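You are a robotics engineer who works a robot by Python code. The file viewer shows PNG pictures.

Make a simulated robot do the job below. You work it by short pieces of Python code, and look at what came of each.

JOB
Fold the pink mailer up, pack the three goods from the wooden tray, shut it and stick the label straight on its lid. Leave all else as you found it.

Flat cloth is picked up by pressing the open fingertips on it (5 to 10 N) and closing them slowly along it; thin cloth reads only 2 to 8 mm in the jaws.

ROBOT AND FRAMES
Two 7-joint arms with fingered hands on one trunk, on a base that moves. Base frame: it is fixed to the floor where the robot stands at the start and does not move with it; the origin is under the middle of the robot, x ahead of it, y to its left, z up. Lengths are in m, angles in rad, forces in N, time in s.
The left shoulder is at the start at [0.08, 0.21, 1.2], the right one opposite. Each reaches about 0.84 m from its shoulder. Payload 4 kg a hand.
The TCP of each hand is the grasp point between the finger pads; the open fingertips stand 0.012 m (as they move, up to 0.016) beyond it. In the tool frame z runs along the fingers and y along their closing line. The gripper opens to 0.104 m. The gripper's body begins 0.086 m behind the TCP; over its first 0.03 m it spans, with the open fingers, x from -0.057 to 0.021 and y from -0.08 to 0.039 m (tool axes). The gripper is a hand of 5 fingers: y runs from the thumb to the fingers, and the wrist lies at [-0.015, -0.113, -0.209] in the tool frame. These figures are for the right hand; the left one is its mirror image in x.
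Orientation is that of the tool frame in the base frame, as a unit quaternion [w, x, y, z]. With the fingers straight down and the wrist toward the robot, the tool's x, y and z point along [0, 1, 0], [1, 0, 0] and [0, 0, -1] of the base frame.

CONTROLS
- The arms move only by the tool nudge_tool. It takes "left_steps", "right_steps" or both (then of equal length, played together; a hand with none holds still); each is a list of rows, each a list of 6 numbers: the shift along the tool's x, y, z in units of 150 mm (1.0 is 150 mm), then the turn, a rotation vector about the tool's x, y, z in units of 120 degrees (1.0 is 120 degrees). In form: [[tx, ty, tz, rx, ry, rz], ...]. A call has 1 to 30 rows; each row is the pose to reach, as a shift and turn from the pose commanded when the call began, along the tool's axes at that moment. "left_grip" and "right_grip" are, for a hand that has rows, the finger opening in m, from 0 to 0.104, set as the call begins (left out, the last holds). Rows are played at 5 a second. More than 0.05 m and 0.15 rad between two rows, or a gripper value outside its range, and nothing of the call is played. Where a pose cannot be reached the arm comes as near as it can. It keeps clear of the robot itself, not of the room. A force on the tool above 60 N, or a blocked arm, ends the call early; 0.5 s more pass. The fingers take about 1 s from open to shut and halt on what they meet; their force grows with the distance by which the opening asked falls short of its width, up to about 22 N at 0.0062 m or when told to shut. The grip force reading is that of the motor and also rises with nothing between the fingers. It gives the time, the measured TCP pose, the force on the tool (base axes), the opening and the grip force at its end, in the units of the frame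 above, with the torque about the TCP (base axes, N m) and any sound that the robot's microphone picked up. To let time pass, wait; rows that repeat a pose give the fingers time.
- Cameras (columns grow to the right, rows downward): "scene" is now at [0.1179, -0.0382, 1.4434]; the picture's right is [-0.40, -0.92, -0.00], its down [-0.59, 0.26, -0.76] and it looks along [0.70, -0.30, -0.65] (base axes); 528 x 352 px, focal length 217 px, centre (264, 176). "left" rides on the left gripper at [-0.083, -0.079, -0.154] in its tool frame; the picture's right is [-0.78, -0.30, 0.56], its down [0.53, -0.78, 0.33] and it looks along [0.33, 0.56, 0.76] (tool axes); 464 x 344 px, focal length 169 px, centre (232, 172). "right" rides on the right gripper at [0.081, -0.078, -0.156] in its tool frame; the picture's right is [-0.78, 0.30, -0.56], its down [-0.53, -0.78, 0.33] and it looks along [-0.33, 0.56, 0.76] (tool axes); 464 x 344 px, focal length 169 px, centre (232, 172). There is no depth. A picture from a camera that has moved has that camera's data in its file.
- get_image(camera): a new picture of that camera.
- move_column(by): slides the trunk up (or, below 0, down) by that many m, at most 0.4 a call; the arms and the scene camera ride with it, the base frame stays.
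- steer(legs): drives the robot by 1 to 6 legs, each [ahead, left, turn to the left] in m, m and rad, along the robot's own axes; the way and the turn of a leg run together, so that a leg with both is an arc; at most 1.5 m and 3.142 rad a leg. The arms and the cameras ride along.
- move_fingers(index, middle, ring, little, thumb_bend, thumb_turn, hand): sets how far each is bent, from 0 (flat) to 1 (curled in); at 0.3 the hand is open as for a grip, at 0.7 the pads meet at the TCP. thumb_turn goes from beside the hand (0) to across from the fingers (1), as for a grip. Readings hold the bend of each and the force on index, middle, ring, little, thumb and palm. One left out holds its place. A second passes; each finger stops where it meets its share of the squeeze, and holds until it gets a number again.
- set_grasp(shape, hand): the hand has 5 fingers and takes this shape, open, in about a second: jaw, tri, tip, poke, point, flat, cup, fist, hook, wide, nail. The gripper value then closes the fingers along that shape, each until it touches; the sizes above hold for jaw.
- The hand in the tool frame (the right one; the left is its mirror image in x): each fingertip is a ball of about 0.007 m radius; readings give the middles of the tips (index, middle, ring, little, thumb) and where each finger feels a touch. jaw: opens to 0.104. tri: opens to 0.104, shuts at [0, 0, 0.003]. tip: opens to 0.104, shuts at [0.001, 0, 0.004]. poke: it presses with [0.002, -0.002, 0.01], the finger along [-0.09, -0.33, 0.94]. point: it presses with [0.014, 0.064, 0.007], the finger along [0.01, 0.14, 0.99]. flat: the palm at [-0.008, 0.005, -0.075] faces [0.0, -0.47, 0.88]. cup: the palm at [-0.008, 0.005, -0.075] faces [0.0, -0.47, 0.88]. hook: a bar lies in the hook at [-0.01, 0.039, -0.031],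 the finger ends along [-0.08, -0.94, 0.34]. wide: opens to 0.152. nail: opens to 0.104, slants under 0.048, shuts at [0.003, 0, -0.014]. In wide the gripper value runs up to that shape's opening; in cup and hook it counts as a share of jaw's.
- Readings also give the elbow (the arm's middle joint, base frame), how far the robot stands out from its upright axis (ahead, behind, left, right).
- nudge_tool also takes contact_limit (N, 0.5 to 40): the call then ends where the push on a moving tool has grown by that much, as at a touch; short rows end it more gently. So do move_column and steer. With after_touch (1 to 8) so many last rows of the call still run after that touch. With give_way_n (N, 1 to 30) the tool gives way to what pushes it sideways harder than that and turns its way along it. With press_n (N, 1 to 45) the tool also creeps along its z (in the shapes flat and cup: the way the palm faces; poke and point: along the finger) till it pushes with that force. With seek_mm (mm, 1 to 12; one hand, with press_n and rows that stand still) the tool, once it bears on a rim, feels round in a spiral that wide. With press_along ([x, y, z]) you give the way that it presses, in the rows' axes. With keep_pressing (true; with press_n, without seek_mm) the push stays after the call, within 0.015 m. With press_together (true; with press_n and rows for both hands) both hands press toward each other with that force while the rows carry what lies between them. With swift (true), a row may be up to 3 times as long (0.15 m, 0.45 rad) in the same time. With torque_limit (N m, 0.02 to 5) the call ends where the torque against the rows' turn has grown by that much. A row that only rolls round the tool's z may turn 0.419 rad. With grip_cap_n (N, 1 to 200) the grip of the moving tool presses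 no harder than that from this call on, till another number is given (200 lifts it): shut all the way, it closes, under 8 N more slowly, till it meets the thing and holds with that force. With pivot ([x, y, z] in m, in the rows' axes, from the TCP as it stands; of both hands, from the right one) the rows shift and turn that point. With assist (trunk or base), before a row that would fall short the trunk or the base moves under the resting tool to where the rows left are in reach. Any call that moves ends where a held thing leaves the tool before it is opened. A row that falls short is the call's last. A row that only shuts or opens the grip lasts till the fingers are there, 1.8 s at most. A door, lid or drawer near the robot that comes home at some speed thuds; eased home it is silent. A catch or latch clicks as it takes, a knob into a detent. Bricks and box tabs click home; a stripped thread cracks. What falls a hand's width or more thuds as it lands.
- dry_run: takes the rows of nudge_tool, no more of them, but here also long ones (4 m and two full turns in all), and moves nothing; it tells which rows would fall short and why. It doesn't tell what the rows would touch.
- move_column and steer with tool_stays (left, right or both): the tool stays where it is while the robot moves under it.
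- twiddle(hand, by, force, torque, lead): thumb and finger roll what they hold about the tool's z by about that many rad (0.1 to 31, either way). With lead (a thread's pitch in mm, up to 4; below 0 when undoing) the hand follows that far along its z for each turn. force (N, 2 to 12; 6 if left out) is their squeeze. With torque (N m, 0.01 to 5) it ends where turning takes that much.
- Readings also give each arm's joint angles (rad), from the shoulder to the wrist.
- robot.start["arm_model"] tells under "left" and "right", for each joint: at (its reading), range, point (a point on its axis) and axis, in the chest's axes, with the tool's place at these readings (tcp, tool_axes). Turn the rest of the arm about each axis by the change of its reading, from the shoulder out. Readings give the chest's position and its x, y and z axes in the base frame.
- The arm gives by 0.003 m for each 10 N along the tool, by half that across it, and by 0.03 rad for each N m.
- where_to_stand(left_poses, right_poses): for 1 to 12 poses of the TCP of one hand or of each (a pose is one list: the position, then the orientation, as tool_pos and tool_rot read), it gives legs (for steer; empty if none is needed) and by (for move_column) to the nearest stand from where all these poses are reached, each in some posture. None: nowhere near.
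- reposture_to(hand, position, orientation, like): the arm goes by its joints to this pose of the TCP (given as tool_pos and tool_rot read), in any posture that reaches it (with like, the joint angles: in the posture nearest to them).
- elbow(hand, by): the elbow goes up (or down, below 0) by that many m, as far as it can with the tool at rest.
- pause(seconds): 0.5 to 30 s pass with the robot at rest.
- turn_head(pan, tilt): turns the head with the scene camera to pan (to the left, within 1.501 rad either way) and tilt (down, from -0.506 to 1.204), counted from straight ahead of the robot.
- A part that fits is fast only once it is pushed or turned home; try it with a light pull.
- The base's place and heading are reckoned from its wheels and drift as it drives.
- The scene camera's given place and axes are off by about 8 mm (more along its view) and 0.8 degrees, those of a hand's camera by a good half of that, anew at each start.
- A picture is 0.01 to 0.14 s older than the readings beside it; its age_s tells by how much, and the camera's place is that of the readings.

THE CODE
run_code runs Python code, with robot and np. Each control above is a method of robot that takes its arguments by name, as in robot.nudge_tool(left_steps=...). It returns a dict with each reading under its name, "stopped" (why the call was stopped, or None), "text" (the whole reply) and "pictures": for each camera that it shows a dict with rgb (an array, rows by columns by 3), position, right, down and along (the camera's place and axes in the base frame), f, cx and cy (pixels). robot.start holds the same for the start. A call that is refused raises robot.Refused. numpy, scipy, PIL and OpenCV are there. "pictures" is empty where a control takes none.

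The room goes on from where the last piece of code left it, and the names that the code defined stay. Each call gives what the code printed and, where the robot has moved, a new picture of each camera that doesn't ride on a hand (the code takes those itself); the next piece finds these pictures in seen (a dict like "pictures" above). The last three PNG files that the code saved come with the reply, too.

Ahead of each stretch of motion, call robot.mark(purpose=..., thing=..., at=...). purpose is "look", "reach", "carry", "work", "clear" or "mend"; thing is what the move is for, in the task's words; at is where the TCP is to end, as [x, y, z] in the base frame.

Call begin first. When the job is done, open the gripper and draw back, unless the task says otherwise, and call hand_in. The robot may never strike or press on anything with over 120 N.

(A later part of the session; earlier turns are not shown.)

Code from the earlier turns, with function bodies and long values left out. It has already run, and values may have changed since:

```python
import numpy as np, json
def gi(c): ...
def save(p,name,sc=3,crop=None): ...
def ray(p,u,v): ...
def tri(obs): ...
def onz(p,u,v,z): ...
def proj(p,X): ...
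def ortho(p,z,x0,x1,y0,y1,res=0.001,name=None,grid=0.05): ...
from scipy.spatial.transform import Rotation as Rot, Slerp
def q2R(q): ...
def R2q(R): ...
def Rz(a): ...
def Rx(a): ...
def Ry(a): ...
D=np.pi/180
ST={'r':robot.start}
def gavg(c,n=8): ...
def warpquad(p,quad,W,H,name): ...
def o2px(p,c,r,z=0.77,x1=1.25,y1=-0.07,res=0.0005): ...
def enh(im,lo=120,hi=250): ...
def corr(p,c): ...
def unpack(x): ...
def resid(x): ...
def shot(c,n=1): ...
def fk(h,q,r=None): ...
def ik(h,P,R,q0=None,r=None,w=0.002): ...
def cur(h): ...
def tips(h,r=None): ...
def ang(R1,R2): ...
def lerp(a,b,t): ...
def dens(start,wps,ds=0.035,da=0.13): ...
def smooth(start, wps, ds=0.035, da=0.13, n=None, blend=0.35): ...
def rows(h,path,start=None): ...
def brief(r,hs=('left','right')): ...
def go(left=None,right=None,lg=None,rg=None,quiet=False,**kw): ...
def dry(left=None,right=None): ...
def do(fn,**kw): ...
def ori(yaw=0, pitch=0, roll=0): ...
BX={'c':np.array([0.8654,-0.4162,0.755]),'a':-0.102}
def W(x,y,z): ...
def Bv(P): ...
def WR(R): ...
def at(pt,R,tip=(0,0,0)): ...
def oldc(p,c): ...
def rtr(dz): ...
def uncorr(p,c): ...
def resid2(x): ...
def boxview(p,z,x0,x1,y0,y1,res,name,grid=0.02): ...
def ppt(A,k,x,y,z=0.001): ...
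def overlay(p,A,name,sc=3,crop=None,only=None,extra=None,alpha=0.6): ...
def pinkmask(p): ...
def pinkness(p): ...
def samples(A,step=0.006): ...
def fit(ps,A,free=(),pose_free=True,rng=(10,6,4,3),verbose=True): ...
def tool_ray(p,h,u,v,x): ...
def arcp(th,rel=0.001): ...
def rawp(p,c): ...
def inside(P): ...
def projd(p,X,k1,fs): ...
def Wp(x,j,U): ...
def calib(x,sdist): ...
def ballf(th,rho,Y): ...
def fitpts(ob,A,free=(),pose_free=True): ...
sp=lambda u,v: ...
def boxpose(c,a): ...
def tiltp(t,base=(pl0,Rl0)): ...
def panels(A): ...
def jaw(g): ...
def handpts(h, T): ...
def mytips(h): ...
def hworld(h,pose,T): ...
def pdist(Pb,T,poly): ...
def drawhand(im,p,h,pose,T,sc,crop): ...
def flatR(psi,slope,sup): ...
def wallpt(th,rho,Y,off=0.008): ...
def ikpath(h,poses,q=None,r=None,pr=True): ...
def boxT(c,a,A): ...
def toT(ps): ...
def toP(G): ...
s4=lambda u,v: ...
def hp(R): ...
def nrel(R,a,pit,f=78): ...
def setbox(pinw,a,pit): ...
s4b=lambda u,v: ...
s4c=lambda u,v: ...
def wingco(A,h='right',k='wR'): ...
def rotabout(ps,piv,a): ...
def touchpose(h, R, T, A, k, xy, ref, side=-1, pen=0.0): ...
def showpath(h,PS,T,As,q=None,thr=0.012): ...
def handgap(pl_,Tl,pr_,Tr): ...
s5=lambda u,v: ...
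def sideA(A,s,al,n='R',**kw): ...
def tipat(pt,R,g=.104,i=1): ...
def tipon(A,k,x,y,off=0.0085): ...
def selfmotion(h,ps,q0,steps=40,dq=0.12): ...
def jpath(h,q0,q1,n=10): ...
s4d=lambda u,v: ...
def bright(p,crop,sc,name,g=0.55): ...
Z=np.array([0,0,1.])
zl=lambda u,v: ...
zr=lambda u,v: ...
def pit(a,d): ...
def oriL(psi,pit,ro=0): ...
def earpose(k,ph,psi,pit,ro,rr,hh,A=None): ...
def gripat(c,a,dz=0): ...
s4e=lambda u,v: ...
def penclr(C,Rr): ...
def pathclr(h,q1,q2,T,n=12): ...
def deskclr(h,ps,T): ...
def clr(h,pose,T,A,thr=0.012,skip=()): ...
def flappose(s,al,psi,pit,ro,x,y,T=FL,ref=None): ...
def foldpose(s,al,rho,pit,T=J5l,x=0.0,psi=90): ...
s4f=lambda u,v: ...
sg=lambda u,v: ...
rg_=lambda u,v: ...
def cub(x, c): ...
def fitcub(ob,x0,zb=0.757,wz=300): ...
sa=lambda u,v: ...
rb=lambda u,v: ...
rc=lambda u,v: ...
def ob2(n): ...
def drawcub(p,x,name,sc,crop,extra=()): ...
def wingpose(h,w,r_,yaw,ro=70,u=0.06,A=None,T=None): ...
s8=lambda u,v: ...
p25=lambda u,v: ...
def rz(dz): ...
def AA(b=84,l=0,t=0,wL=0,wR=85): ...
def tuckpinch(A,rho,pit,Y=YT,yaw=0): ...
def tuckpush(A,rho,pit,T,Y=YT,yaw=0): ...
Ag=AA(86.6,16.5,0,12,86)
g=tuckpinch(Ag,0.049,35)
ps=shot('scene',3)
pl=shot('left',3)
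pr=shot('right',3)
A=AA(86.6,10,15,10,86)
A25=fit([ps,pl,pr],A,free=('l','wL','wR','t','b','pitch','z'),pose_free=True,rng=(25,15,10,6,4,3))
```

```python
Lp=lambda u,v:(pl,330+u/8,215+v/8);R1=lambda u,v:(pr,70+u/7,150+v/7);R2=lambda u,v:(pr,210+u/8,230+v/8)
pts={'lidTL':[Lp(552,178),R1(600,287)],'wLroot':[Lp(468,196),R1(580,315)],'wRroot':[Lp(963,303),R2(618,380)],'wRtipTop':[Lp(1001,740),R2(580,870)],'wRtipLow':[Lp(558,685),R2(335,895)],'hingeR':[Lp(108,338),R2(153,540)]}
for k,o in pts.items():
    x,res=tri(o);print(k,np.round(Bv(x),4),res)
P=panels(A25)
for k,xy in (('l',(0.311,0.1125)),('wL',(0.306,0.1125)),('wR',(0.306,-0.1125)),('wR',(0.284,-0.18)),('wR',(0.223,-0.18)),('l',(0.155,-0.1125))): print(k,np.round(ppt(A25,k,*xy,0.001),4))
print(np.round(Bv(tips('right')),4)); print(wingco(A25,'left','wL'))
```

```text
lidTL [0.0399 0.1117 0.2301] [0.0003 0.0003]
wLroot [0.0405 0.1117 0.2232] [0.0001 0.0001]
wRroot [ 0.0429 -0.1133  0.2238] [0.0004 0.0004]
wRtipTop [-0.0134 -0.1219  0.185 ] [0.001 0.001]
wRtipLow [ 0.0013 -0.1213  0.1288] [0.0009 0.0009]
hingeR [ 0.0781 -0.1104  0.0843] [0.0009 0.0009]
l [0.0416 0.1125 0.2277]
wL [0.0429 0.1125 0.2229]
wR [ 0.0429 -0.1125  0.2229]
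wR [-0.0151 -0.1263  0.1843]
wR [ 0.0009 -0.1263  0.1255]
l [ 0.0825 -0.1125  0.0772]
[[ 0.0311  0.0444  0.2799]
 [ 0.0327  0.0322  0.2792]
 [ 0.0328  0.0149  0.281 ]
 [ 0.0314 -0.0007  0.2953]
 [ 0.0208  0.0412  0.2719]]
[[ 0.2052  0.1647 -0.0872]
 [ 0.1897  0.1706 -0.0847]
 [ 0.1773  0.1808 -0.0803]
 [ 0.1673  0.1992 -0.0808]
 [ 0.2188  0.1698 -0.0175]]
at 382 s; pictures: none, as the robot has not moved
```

```python
Xb=Rz(BX['a'])@[1,0,0];Yb=Rz(BX['a'])@[0,1,0]
Ah=AA(86,5,0,0,83)
TLm=mytips('left');TR=mytips('right')
recW2=[(0,0.056,-4),(30,0.053,-5),(60,0.049,-7),(90,0.045,-9),(115,0.042,-9),(135,0.04,-8),(150,0.04,-7)]
WL2=[wingpose('left',*row,A=Ah) for row in recW2]
q=np.array(ST['r']['left_joint angles'])
pR0,RR0=cur('right')
piv=pR0+RR0@np.array([0,0,0.0035])
hold_pt=piv+Xb*0.054+Z*0.0035
Rh=Rot.from_rotvec(Yb*15*D).as_matrix()@RR0
hold=(hold_pt-Rh@np.array([0,0,0.0035]),Rh)
print(np.round(Bv(hold_pt),4),np.round(Rh[:,2],3))
for (ps_,A),row in zip(WL2,recW2):
    q,e,J=ik('left',ps_[0],ps_[1],q);C,Rr,N=hworld('left',ps_,TLm);C=np.r_[C,[J[3]+(J[5]-J[3])*s for s in(0,.25,.5,.75)]];Rr=np.r_[Rr,[0.05]*4]
    print(row,np.round(Bv(ps_[0]),3),round(e,4),clr('left',ps_,TLm,A,0.012),round(penclr(C,Rr),3),handgap(ps_,TLm,hold,TR))
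print(np.round(Bv(cur('left')[0]),3))
```

```text
[0.082  0.0417 0.2797] [ 0.339  0.041 -0.94 ]
(0, 0.056, -4) [0.128 0.173 0.138] 0.0 {'wL': ('t7', -8)} 0.062 ('t8', 't8', 176)
(30, 0.053, -5) [0.1   0.168 0.137] 0.0 {'wL': ('t7', -3)} 0.063 ('t8', 't8', 172)
(60, 0.049, -7) [0.081 0.151 0.137] 0.0 {'wL': ('t8', 0)} 0.083 ('t8', 't8', 163)
(90, 0.045, -9) [0.073 0.129 0.137] 0.0 {'wL': ('t8', 0)} 0.11 ('i8', 't8', 152)
(115, 0.042, -9) [0.077 0.111 0.137] 0.0 {'wL': ('t8', 0)} 0.129 ('t8', 't8', 144)
(135, 0.04, -8) [0.084 0.098 0.137] 0.0 {'wL': ('t8', 0)} 0.139 ('t7', 't8', 137)
(150, 0.04, -7) [0.091 0.089 0.137] 0.0 {'wL': ('t8', 1)} 0.146 ('t6', 't8', 132)
[0.104 0.183 0.141]
at 382 s; pictures: none, as the robot has not moved
```

```python
Rp=[]
for i in range(1,6):
    s=i/5;th=(105.5-14.5*s)*D
    w=lerp((pR0,RR0),hold,s);Rp.append((w[0]+Z*0.0012*np.sin(np.pi*s),w[1]))
Lp_=[lerp(cur('left'),WL2[1][0],s) for s in (0.05,0.15,0.4,0.7,1.0)]+dens(WL2[1][0],[WL2[2][0]],ds=0.013)
robot.mark(purpose='work',thing='left wing of the mailer lid',at=[float(v) for v in WL2[2][0][0]])
r=go(left=Lp_,right=Rp)
ps=shot('scene',2);pl=shot('left',2);pr=shot('right',2)
A26=fit([ps,pl,pr],AA(86,5,0,60,83),free=('l','wL','wR','t','b'),pose_free=True,rng=(20,12,8,5,3))
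overlay(ps,A26,'s.png',4,(160,80,460,320));overlay(pl,A26,'l.png',2);overlay(pr,A26,'r.png',2)
print(wingco(A26,'left','wL'))
```

```text
t 384.0 stopped: None
  left pos [0.8783, -0.3202, 0.8876] F [1.6, 3.2, 0.6] T [0.03, 0.01, -0.07] gap 0.0546 ff [0.0, 0.1, 0.1, 0.1, 3.3, 0.1] q [-0.112, 0.447, 0.489, 1.358, 0.998, -1.246, 0.08]
  right pos [0.8657, -0.429, 1.0375] F [-2.6, -3.0, 0.2] T [-0.11, 0.12, 0.24] gap 0.0 ff [9.3, 4.9, 3.8, 2.6, 22.8, 0.0] q [0.19, 1.187, -0.988, 1.648, 0.312, -1.539, 0.89]
  > left_touch: [-, -, -, -, [-0.0035, -0.0375, 0.0112]]
  > right_touch: [[0.0026, -0.0013, 0.0014], [-0.0126, -0.0001, 0.0017], [-0.0286, 0.0009, -0.001], [-0.0432, 0.007, -0.0137], [-0.0018, -0.0058, 0.0036]]
  > left joints allow a turn about the tool's z of: [1.396, -2.443]
  > right joints allow a turn about the tool's z of: [0.873, -2.967]
fit [ 0.7945 -0.4827  0.7515] 4.45 {'l': 4.0, 'wL': 38.8, 'wR': 80.5, 't': 6.6, 'b': 87.2} n [457, 183, 171] med 0.83
[[ 0.2173  0.1097 -0.0596]
 [ 0.2013  0.1125 -0.0638]
 [ 0.1876  0.1206 -0.0688]
 [ 0.1769  0.1324 -0.0824]
 [ 0.2124  0.1581 -0.011 ]]
at 384 s; pictures: scene, s.png, l.png, r.png
```

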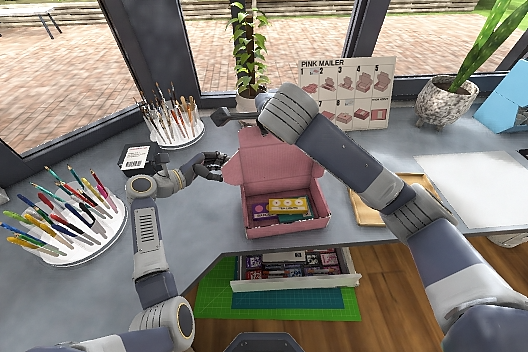

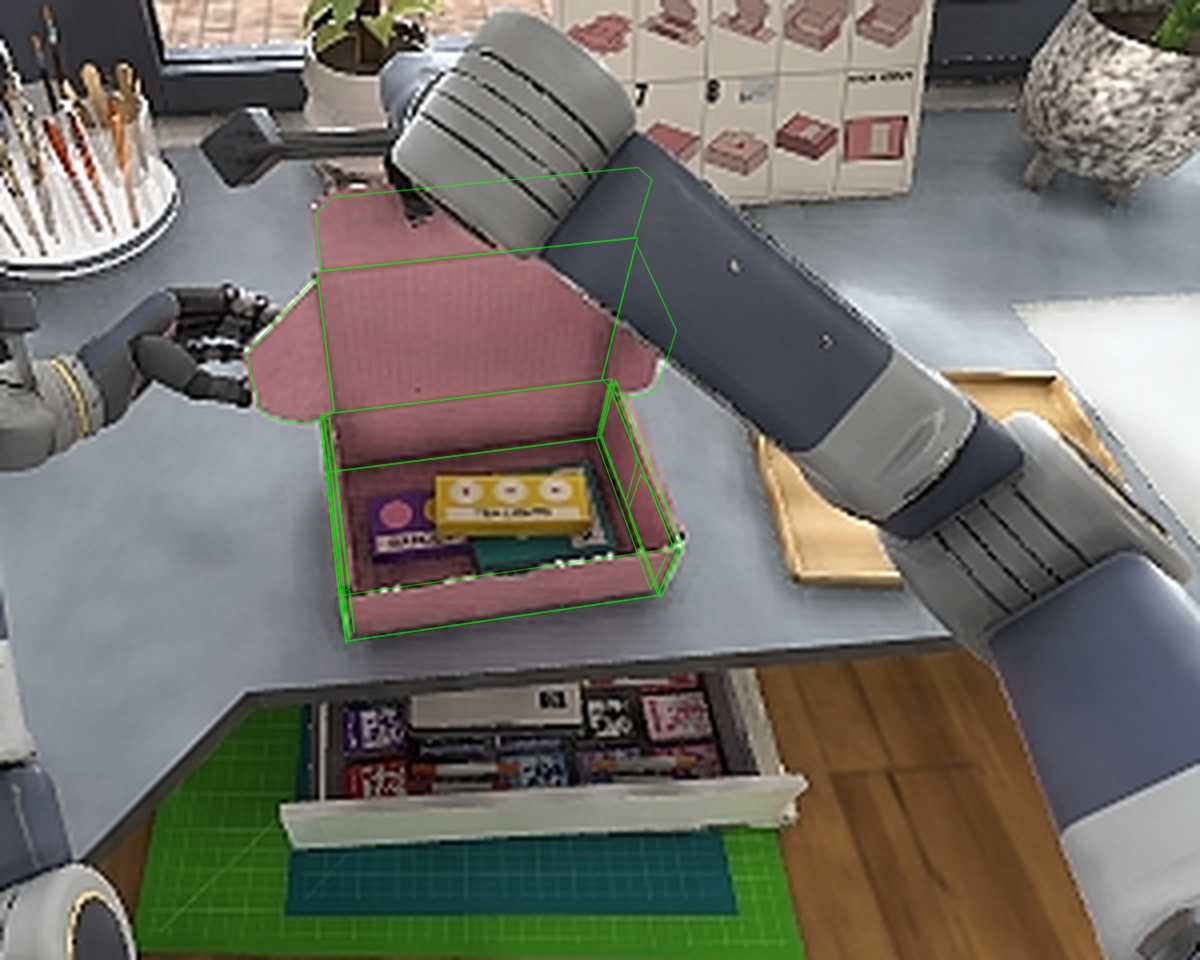

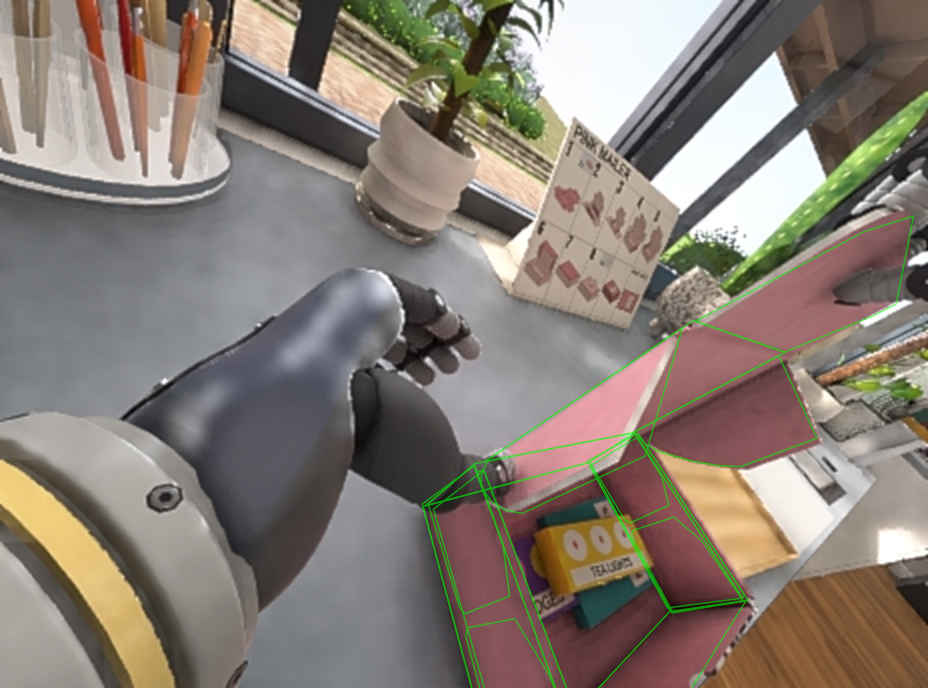

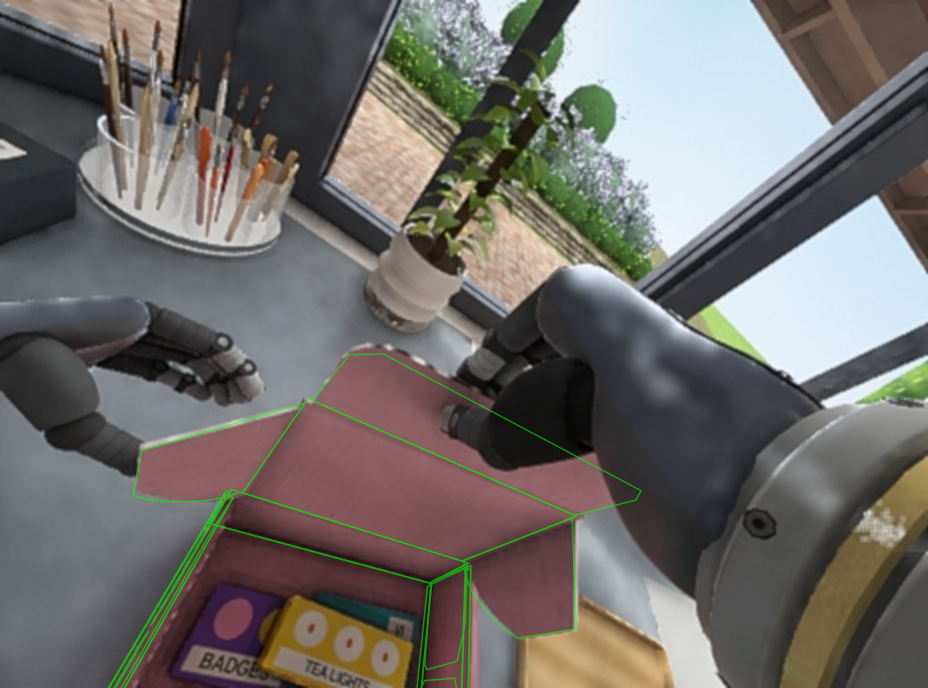

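```python
A=dict(A26);A.update(roll=0,pitch=0,z=0)
A27=fit([ps,pl,pr],A,free=('l','wL','wR','t','b','roll','pitch','z'),pose_free=True,rng=(8,6,4,3))
overlay(pl,A27,'l.png',4,(200,140,464,344));overlay(pr,A27,'r.png',4,(30,160,330,344))
bright(pr,(50,200,150,280),10,'r2.png',1.0)
print(wingco(A27,'left','wL'));print(wingco(A27,'right','t'))
```

```text
fit [ 0.791  -0.4836  0.7515] 4.28 {'l': 9.0, 'wL': 39.0, 'wR': 85.2, 't': 1.7, 'b': 85.1, 'roll': -0.5, 'pitch': 1.6, 'z': 5.4} n [451, 231, 191] med 0.7
[[ 0.2148  0.1096 -0.0592]
 [ 0.1988  0.1128 -0.0631]
 [ 0.1852  0.1211 -0.068 ]
 [ 0.1746  0.1332 -0.0815]
 [ 0.2114  0.1582 -0.0105]]
[[ 0.3612  0.0494 -0.0041]
 [ 0.3586  0.035  -0.0053]
 [ 0.3614  0.0183 -0.0048]
 [ 0.3748  0.0018 -0.0058]
 [ 0.3566  0.045   0.0077]]
at 384 s; pictures: l.png, r.png, r2.png
```

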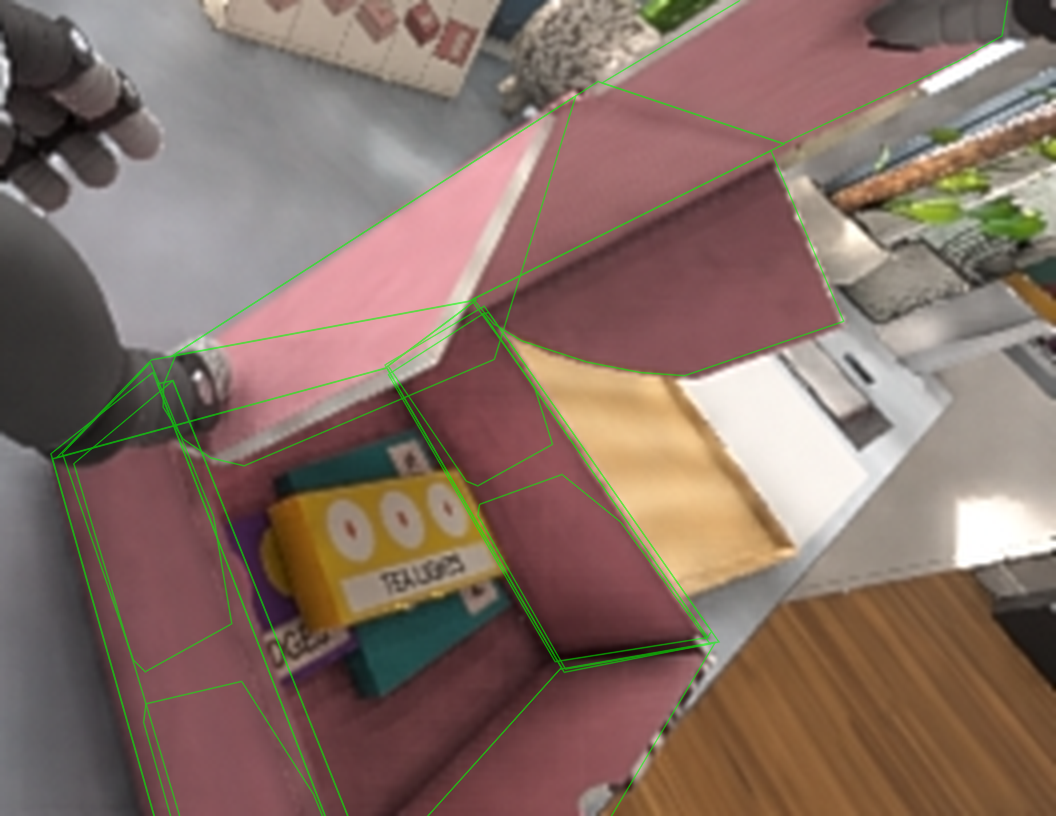

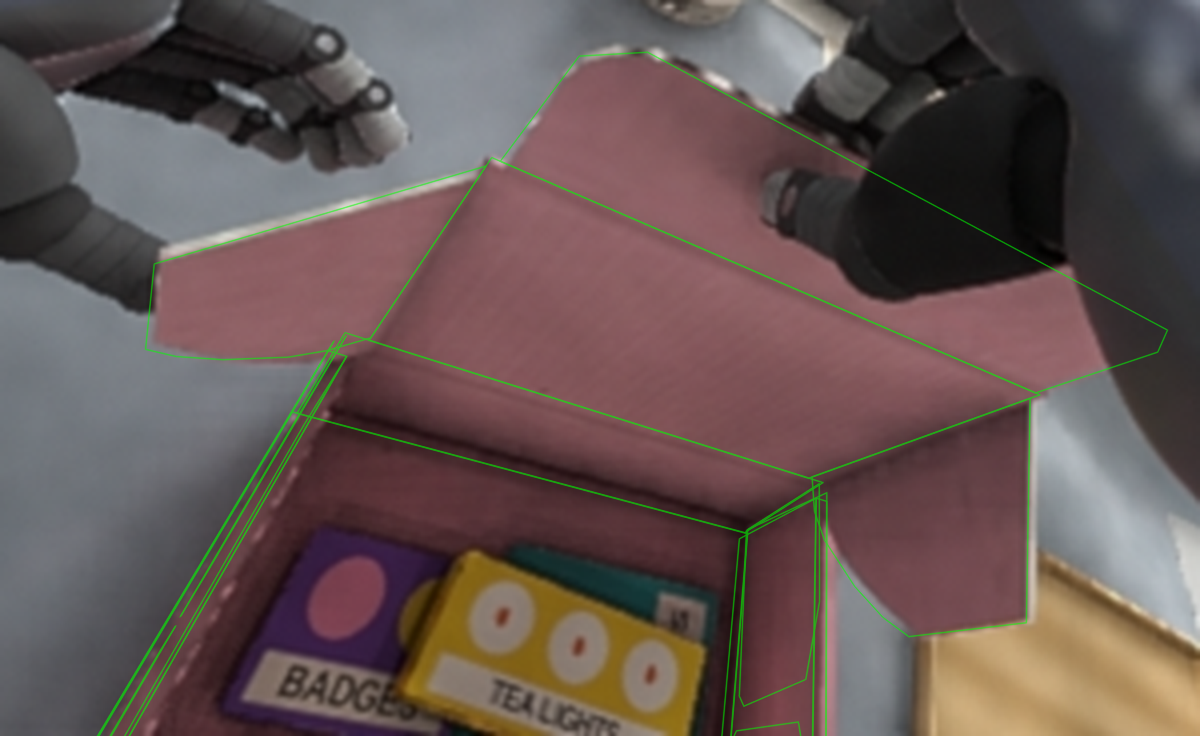

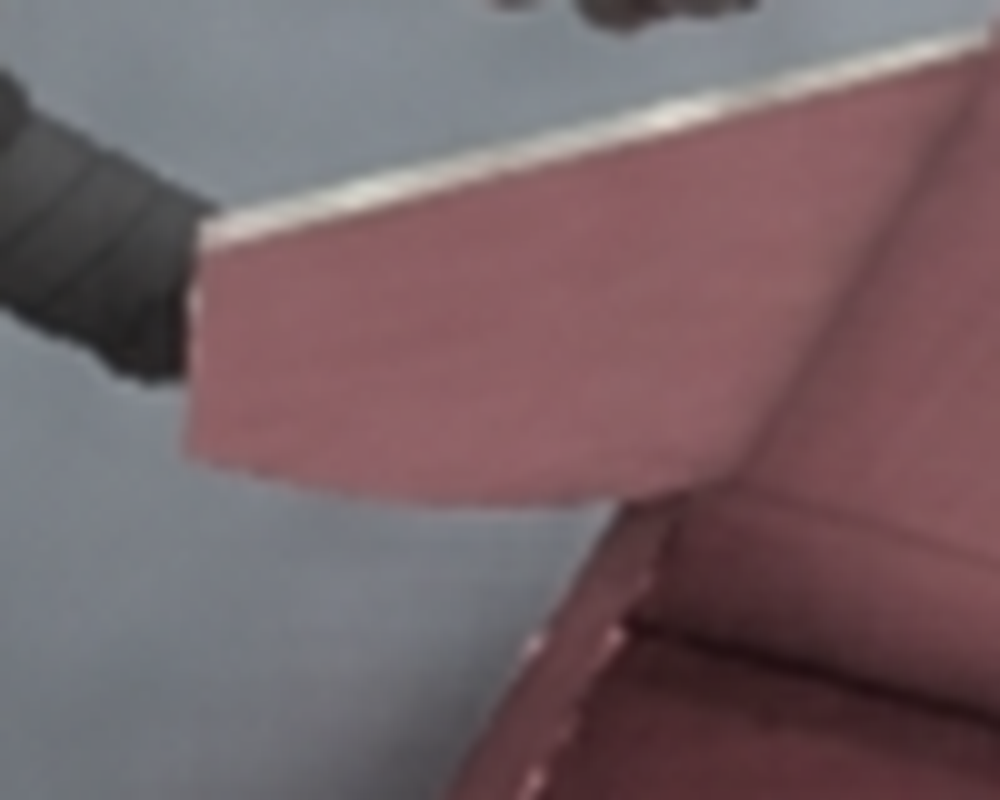

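```python
bright(pl,(200,150,340,290),8,'l.png',1.0)
bright(pl,(300,150,440,330),6,'l2.png',1.0)
bright(pr,(190,230,310,344),8,'r2.png',1.0)
```

```text
at 384 s; pictures: l.png, l2.png, r2.png
```

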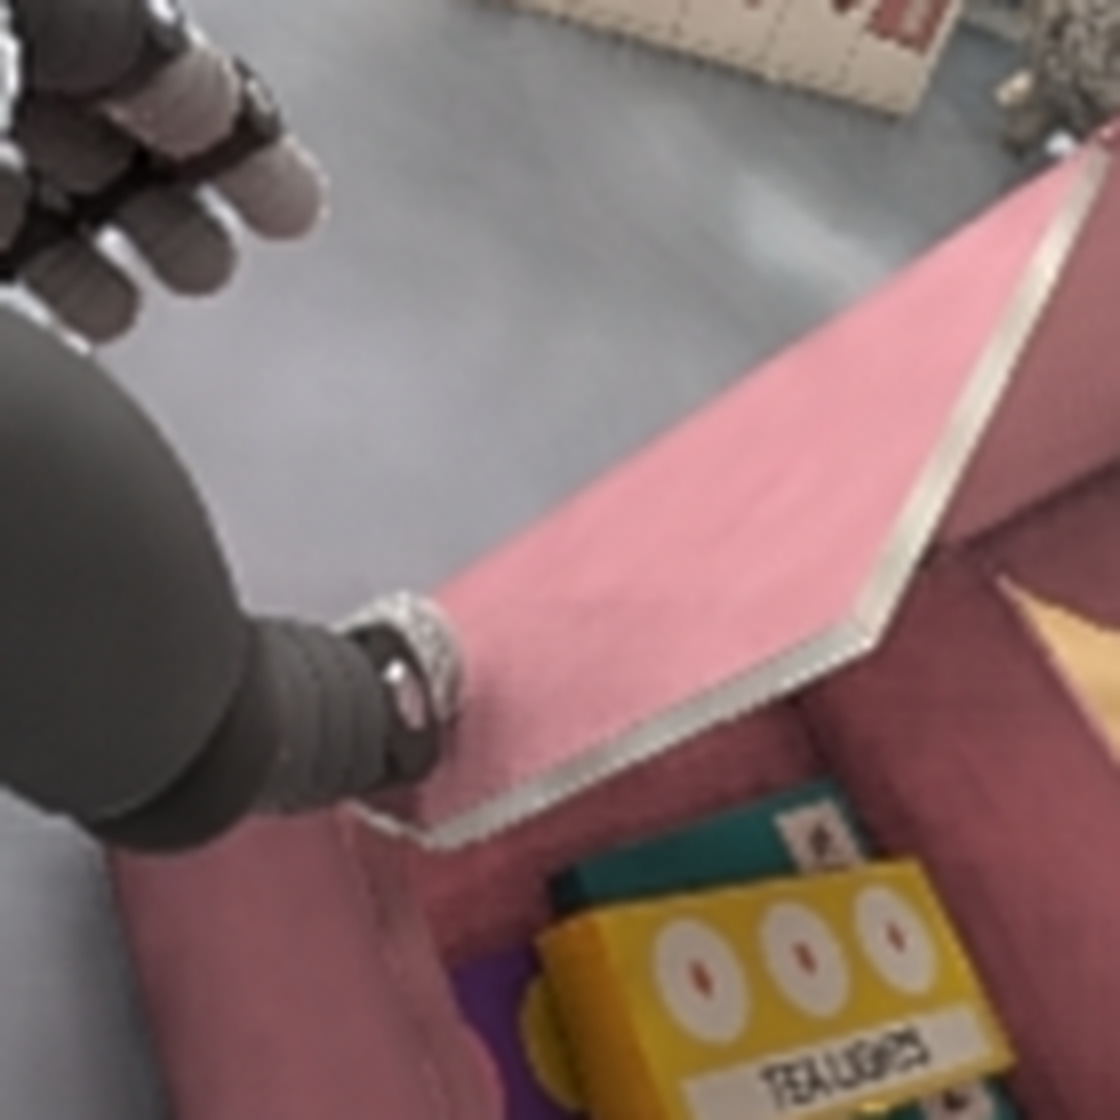

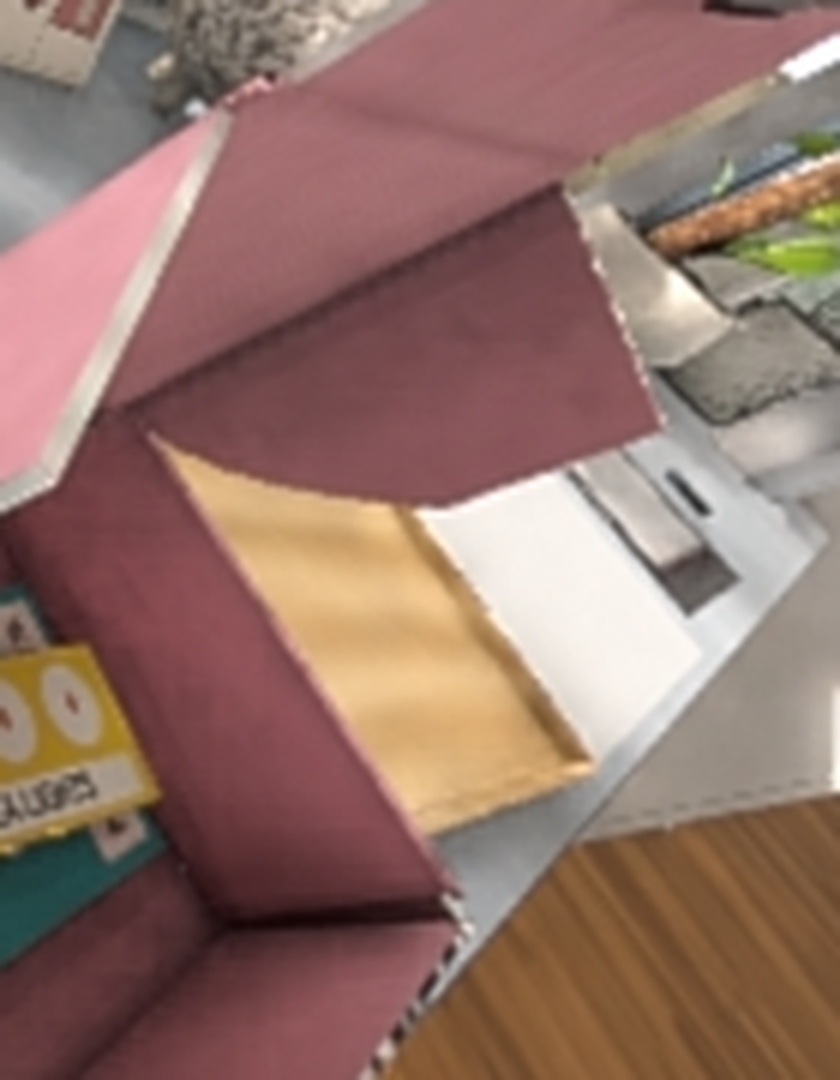

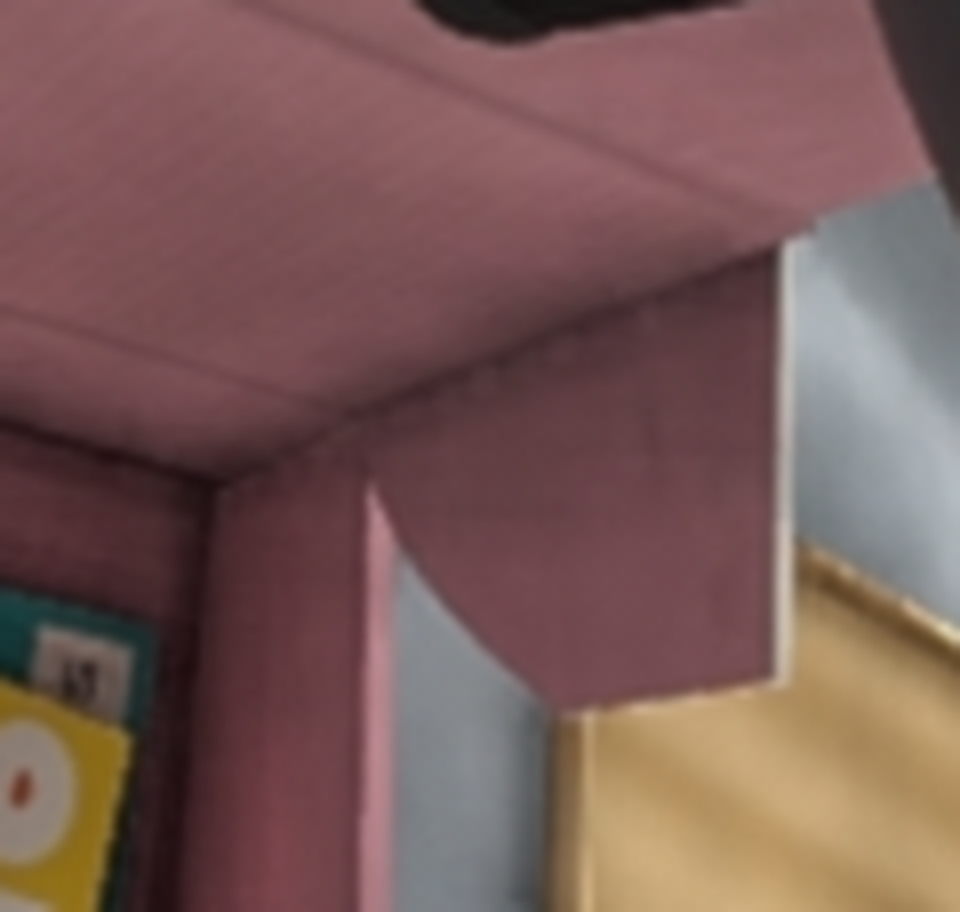

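```python
La=lambda u,v:(200+u/8,150+v/8);Lb=lambda u,v:(300+u/6,150+v/6);Ra=lambda u,v:(50+u/10,200+v/10);Rb=lambda u,v:(190+u/8,230+v/8);Rc=lambda u,v:(30+u/4,160+v/4);Sc=lambda u,v:(160+u/4,80+v/4)
ob=[(pl,'wL',(0.284,0.18),La(868,635)),(pl,'wL',(0.223,0.18),La(435,838)),(pl,'wL',(0.306,0.1125),Lb(222,115)),(pl,'l',(0.311,0.1125),Lb(262,82)),
(pl,'wR',(0.306,-0.1125),Lb(560,187)),(pl,'wR',(0.284,-0.18),Lb(664,428)),(pl,'wR',(0.223,-0.18),Lb(440,510)),(pl,'base',(-0.078,-0.116),Lb(222,925)),(pl,'base',(0.078,-0.116),La(795,700)),
(pr,'wL',(0.284,0.18),Ra(202,238)),(pr,'wL',(0.223,0.18),Ra(185,455)),(pr,'wL',(0.306,0.1125),Ra(992,40)),(pr,'l',(0.311,0.1125),Rc(494,160)),(pr,'wR',(0.306,-0.1125),Rb(788,245)),(pr,'wR',(0.284,-0.18),Rb(784,682)),(pr,'wR',(0.223,-0.18),Rb(557,712)),
(pr,'base',(0.078,-0.116),Rb(215,487)),(pr,'l',(0.155,-0.1125),Rb(350,415)),(pr,'l',(0.155,0.1125),Ra(735,482))]
for p,k,xy,px in ob[:0]: pass
A28=fitpts(ob,A27,free=('l','wL','wR','b','roll','pitch','z'))
for k,(a,b) in {'wLtop':(0,9),'wLlow':(1,10),'wLroot':(2,11),'lidTL':(3,12),'wRroot':(4,13),'wRtop':(5,14),'wRlow':(6,15),'floorBR':(8,16)}.items():
    x,res=tri([(ob[a][0],*ob[a][3]),(ob[b][0],*ob[b][3])]);print(k,np.round(Bv(x),4),res,np.round(ppt(A28,ob[a][1],*ob[a][2],0.001),4))
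print(wingco(A28,'left','wL'));print(wingco(A28,'right','t'))
overlay(ps,A28,'s.png',4,(160,80,460,320))
```

```text
fitpts [ 0.7931 -0.4899  0.7515] 3.97 {'l': 6.2, 'wL': 34.9, 'wR': 84.4, 'b': 86.0, 'roll': -2.0, 'pitch': 0.2, 'z': -0.0} [ 0.6 -1.2 -0.4 -0.4  0.5 -1.1 -1.   1.  -0.4 -3.1  1.2 -0.8 -0.8 -0.8
  0.4  2.3 -3.1 -5.4 -0.5  0.6  0.2  0.7  1.4  0.1 -1.7  2.  -0.7 -0.4
 -0.   1.4 -0.5  1.6 -0.6  2.4  0.1 -0.7  0.6 -0.4]
wLtop [0.0416 0.1751 0.1976] [0.0007 0.0007] [0.0414 0.1749 0.1981]
wLlow [0.0435 0.1733 0.1382] [0.0004 0.0004] [0.0436 0.1728 0.1372]
wLroot [0.0786 0.1218 0.2229] [0.0003 0.0003] [0.0793 0.1204 0.2234]
lidTL [0.0802 0.1201 0.2299] [0.0009 0.0009] [0.0791 0.1206 0.2284]
wRroot [ 0.0773 -0.1067  0.2296] [0.0025 0.0025] [ 0.0793 -0.1045  0.2312]
wRtop [ 0.0137 -0.1139  0.2054] [0.0013 0.0013] [ 0.0129 -0.1119  0.2071]
wRlow [ 0.0152 -0.1134  0.1474] [0.0017 0.0017] [ 0.0151 -0.1141  0.1462]
floorBR [ 0.071  -0.1071  0.0149] [0.0085 0.0085] [ 0.078  -0.1159  0.0048]
[[ 0.2225  0.1165 -0.0613]
 [ 0.2066  0.1202 -0.0654]
 [ 0.1933  0.1291 -0.0699]
 [ 0.1831  0.1423 -0.0827]
 [ 0.2187  0.1613 -0.0092]]
[[ 0.3658  0.0487 -0.0037]
 [ 0.3628  0.0343 -0.005 ]
 [ 0.3652  0.0175 -0.0045]
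 [ 0.3782  0.0007 -0.0054]
 [ 0.361   0.0444  0.0081]]
at 384 s; pictures: s.png
```

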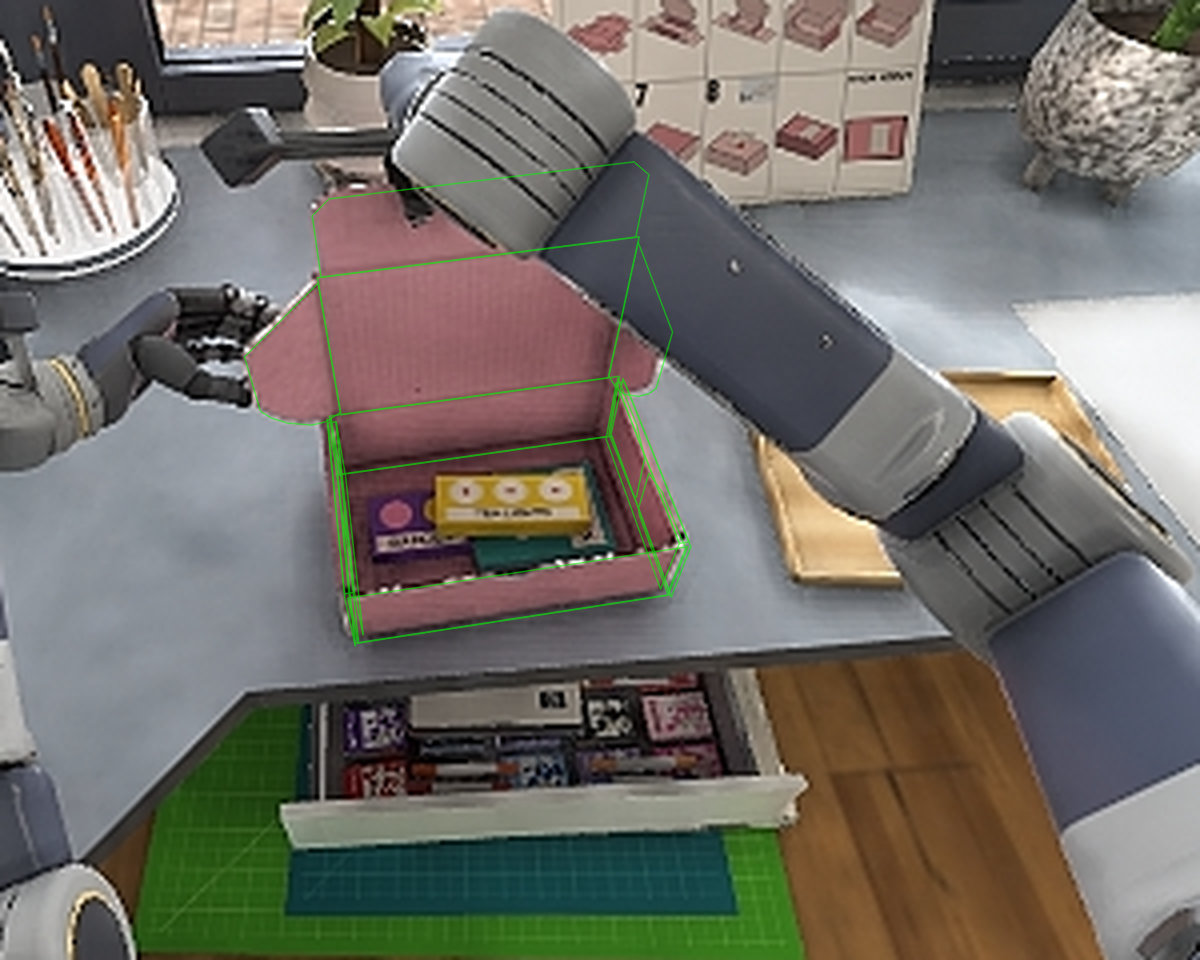

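```python
r=do('pause',seconds=1.5)
print([l for l in r['text'].split('\n') if 'force' in l or 'torque' in l])
```

```text
t 385.5 stopped: None
  left pos [0.8783, -0.3204, 0.8875] F [1.7, 2.1, 0.4] T [0.02, 0.0, -0.09] gap 0.0573 ff [0.1, 0.0, 0.0, 0.0, 3.4, 0.1] q [-0.112, 0.449, 0.489, 1.358, 1.0, -1.246, 0.079]
  right pos [0.8658, -0.4289, 1.0373] F [-1.2, -3.2, -0.7] T [-0.15, 0.19, 0.29] gap 0.0 ff [6.0, 5.2, 3.8, 3.8, 20.8, 0.1] q [0.19, 1.187, -0.988, 1.648, 0.314, -1.539, 0.888]
  > left_mean force: [2.17, 2.71, -0.07]
  > left_touch: [-, -, -, -, [-0.0038, -0.0414, 0.0122]]
  > right_mean force: [-1.96, -2.65, -0.6]
  > right_touch: [[0.0068, -0.0002, 0.0011], [-0.0115, 0.0006, 0.0017], [-0.0273, 0.0006, -0.0011], [-0.0433, 0.0059, -0.014], [-0.0005, -0.0046, 0.0033]]
['left_ft_force: [1.7, 2.1, 0.4]', 'left_mean force: [2.17, 2.71, -0.07]', 'left_wrist_torque: [0.02, 0.0, -0.09]', 'left_finger_force: 0.2', 'left_finger forces: [0.1, 0.0, 0.0, 0.0, 3.4, 0.1]', 'right_ft_force: [-1.2, -3.2, -0.7]', 'right_mean force: [-1.96, -2.65, -0.6]', 'right_wrist_torque: [-0.15, 0.19, 0.29]', 'right_finger_force: 21.7', 'right_finger forces: [6.0, 5.2, 3.8, 3.8, 20.8, 0.1]']
at 385 s; pictures: scene
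```

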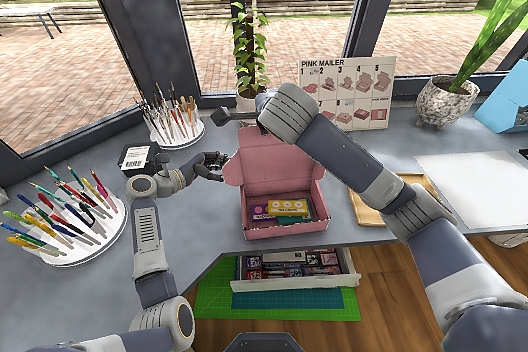

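```python
Xb=Rz(BX['a'])@[1,0,0];Yb=Rz(BX['a'])@[0,1,0]
pR0,RR0=cur('right');piv=pR0+RR0@np.array([0,0,0.0035])
Rh=Rot.from_rotvec(-Yb*12*D).as_matrix()@RR0
hp=piv+Xb*0.003-Z*0.0065
hold=(hp-Rh@np.array([0,0,0.0035]),Rh)
robot.mark(purpose='work',thing='mailer lid, held upright by its tuck flap',at=[float(v) for v in hold[0]])
r=go(right=[lerp((pR0,RR0),hold,s) for s in (0.35,0.7,1,1,1)])
ps=shot('scene',2);pl=shot('left',2);pr=shot('right',2)
A=dict(A28);A.update(l=0,t=20,wL=45,roll=-1)
A29=fit([ps,pl,pr],A,free=('l','wL','wR','t','b','roll'),pose_free=True,rng=(14,8,5,3))
overlay(ps,A29,'s.png',4,(160,80,460,320));overlay(pl,A29,'l.png',2);overlay(pr,A29,'r.png',2)
print(wingco(A29,'left','wL'));print(wingco(A29,'right','t'))
```

```text
t 386.9 stopped: None
  left pos [0.8782, -0.3214, 0.8868] F [3.2, 0.8, 0.2] T [0.01, 0.01, -0.03] gap 0.0553 ff [0.0, 0.0, 0.1, 0.1, 3.3, 0.0] q [-0.112, 0.449, 0.487, 1.354, 1.0, -1.243, 0.079]
  right pos [0.8669, -0.4304, 1.0353] F [-3.0, -5.2, 7.6] T [-0.23, 0.29, 0.32] gap 0.0 ff [8.4, 5.0, 4.2, 5.5, 25.4, 0.0] q [0.269, 1.082, -1.112, 1.765, 0.073, -1.393, 0.988]
  > left_mean force: [2.8, 2.02, 0.27]
  > left_touch: [-, -, -, -, [-0.0047, -0.0387, 0.0126]]
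  > right_mean force: [-2.59, -4.89, 7.16]
  > right_touch: [[0.0076, 0.0016, 0.001], [-0.0108, 0.0002, 0.0019], [-0.0294, 0.0017, -0.0021], [-0.0438, 0.0082, -0.0154], [-0.0002, -0.0048, 0.0051]]
  > right joints allow a turn about the tool's z of: [2.967, -3.84]
fit [ 0.7836 -0.4784  0.7515] 0.41 {'l': 1.4, 'wL': 47.8, 'wR': 84.0, 't': 9.5, 'b': 86.6, 'roll': -1.3} n [352, 225, 89] med 0.59
[[ 0.223   0.1039 -0.0551]
 [ 0.2072  0.106  -0.0604]
 [ 0.1936  0.1132 -0.0668]
 [ 0.1835  0.1235 -0.082 ]
 [ 0.2164  0.1561 -0.0095]]
[[ 0.3632  0.0479 -0.0053]
 [ 0.3617  0.0303 -0.0057]
 [ 0.3634  0.0129 -0.0052]
 [ 0.3765 -0.003  -0.0053]
 [ 0.3573  0.0407  0.0075]]
at 387 s; pictures: scene, s.png, l.png, r.png
```

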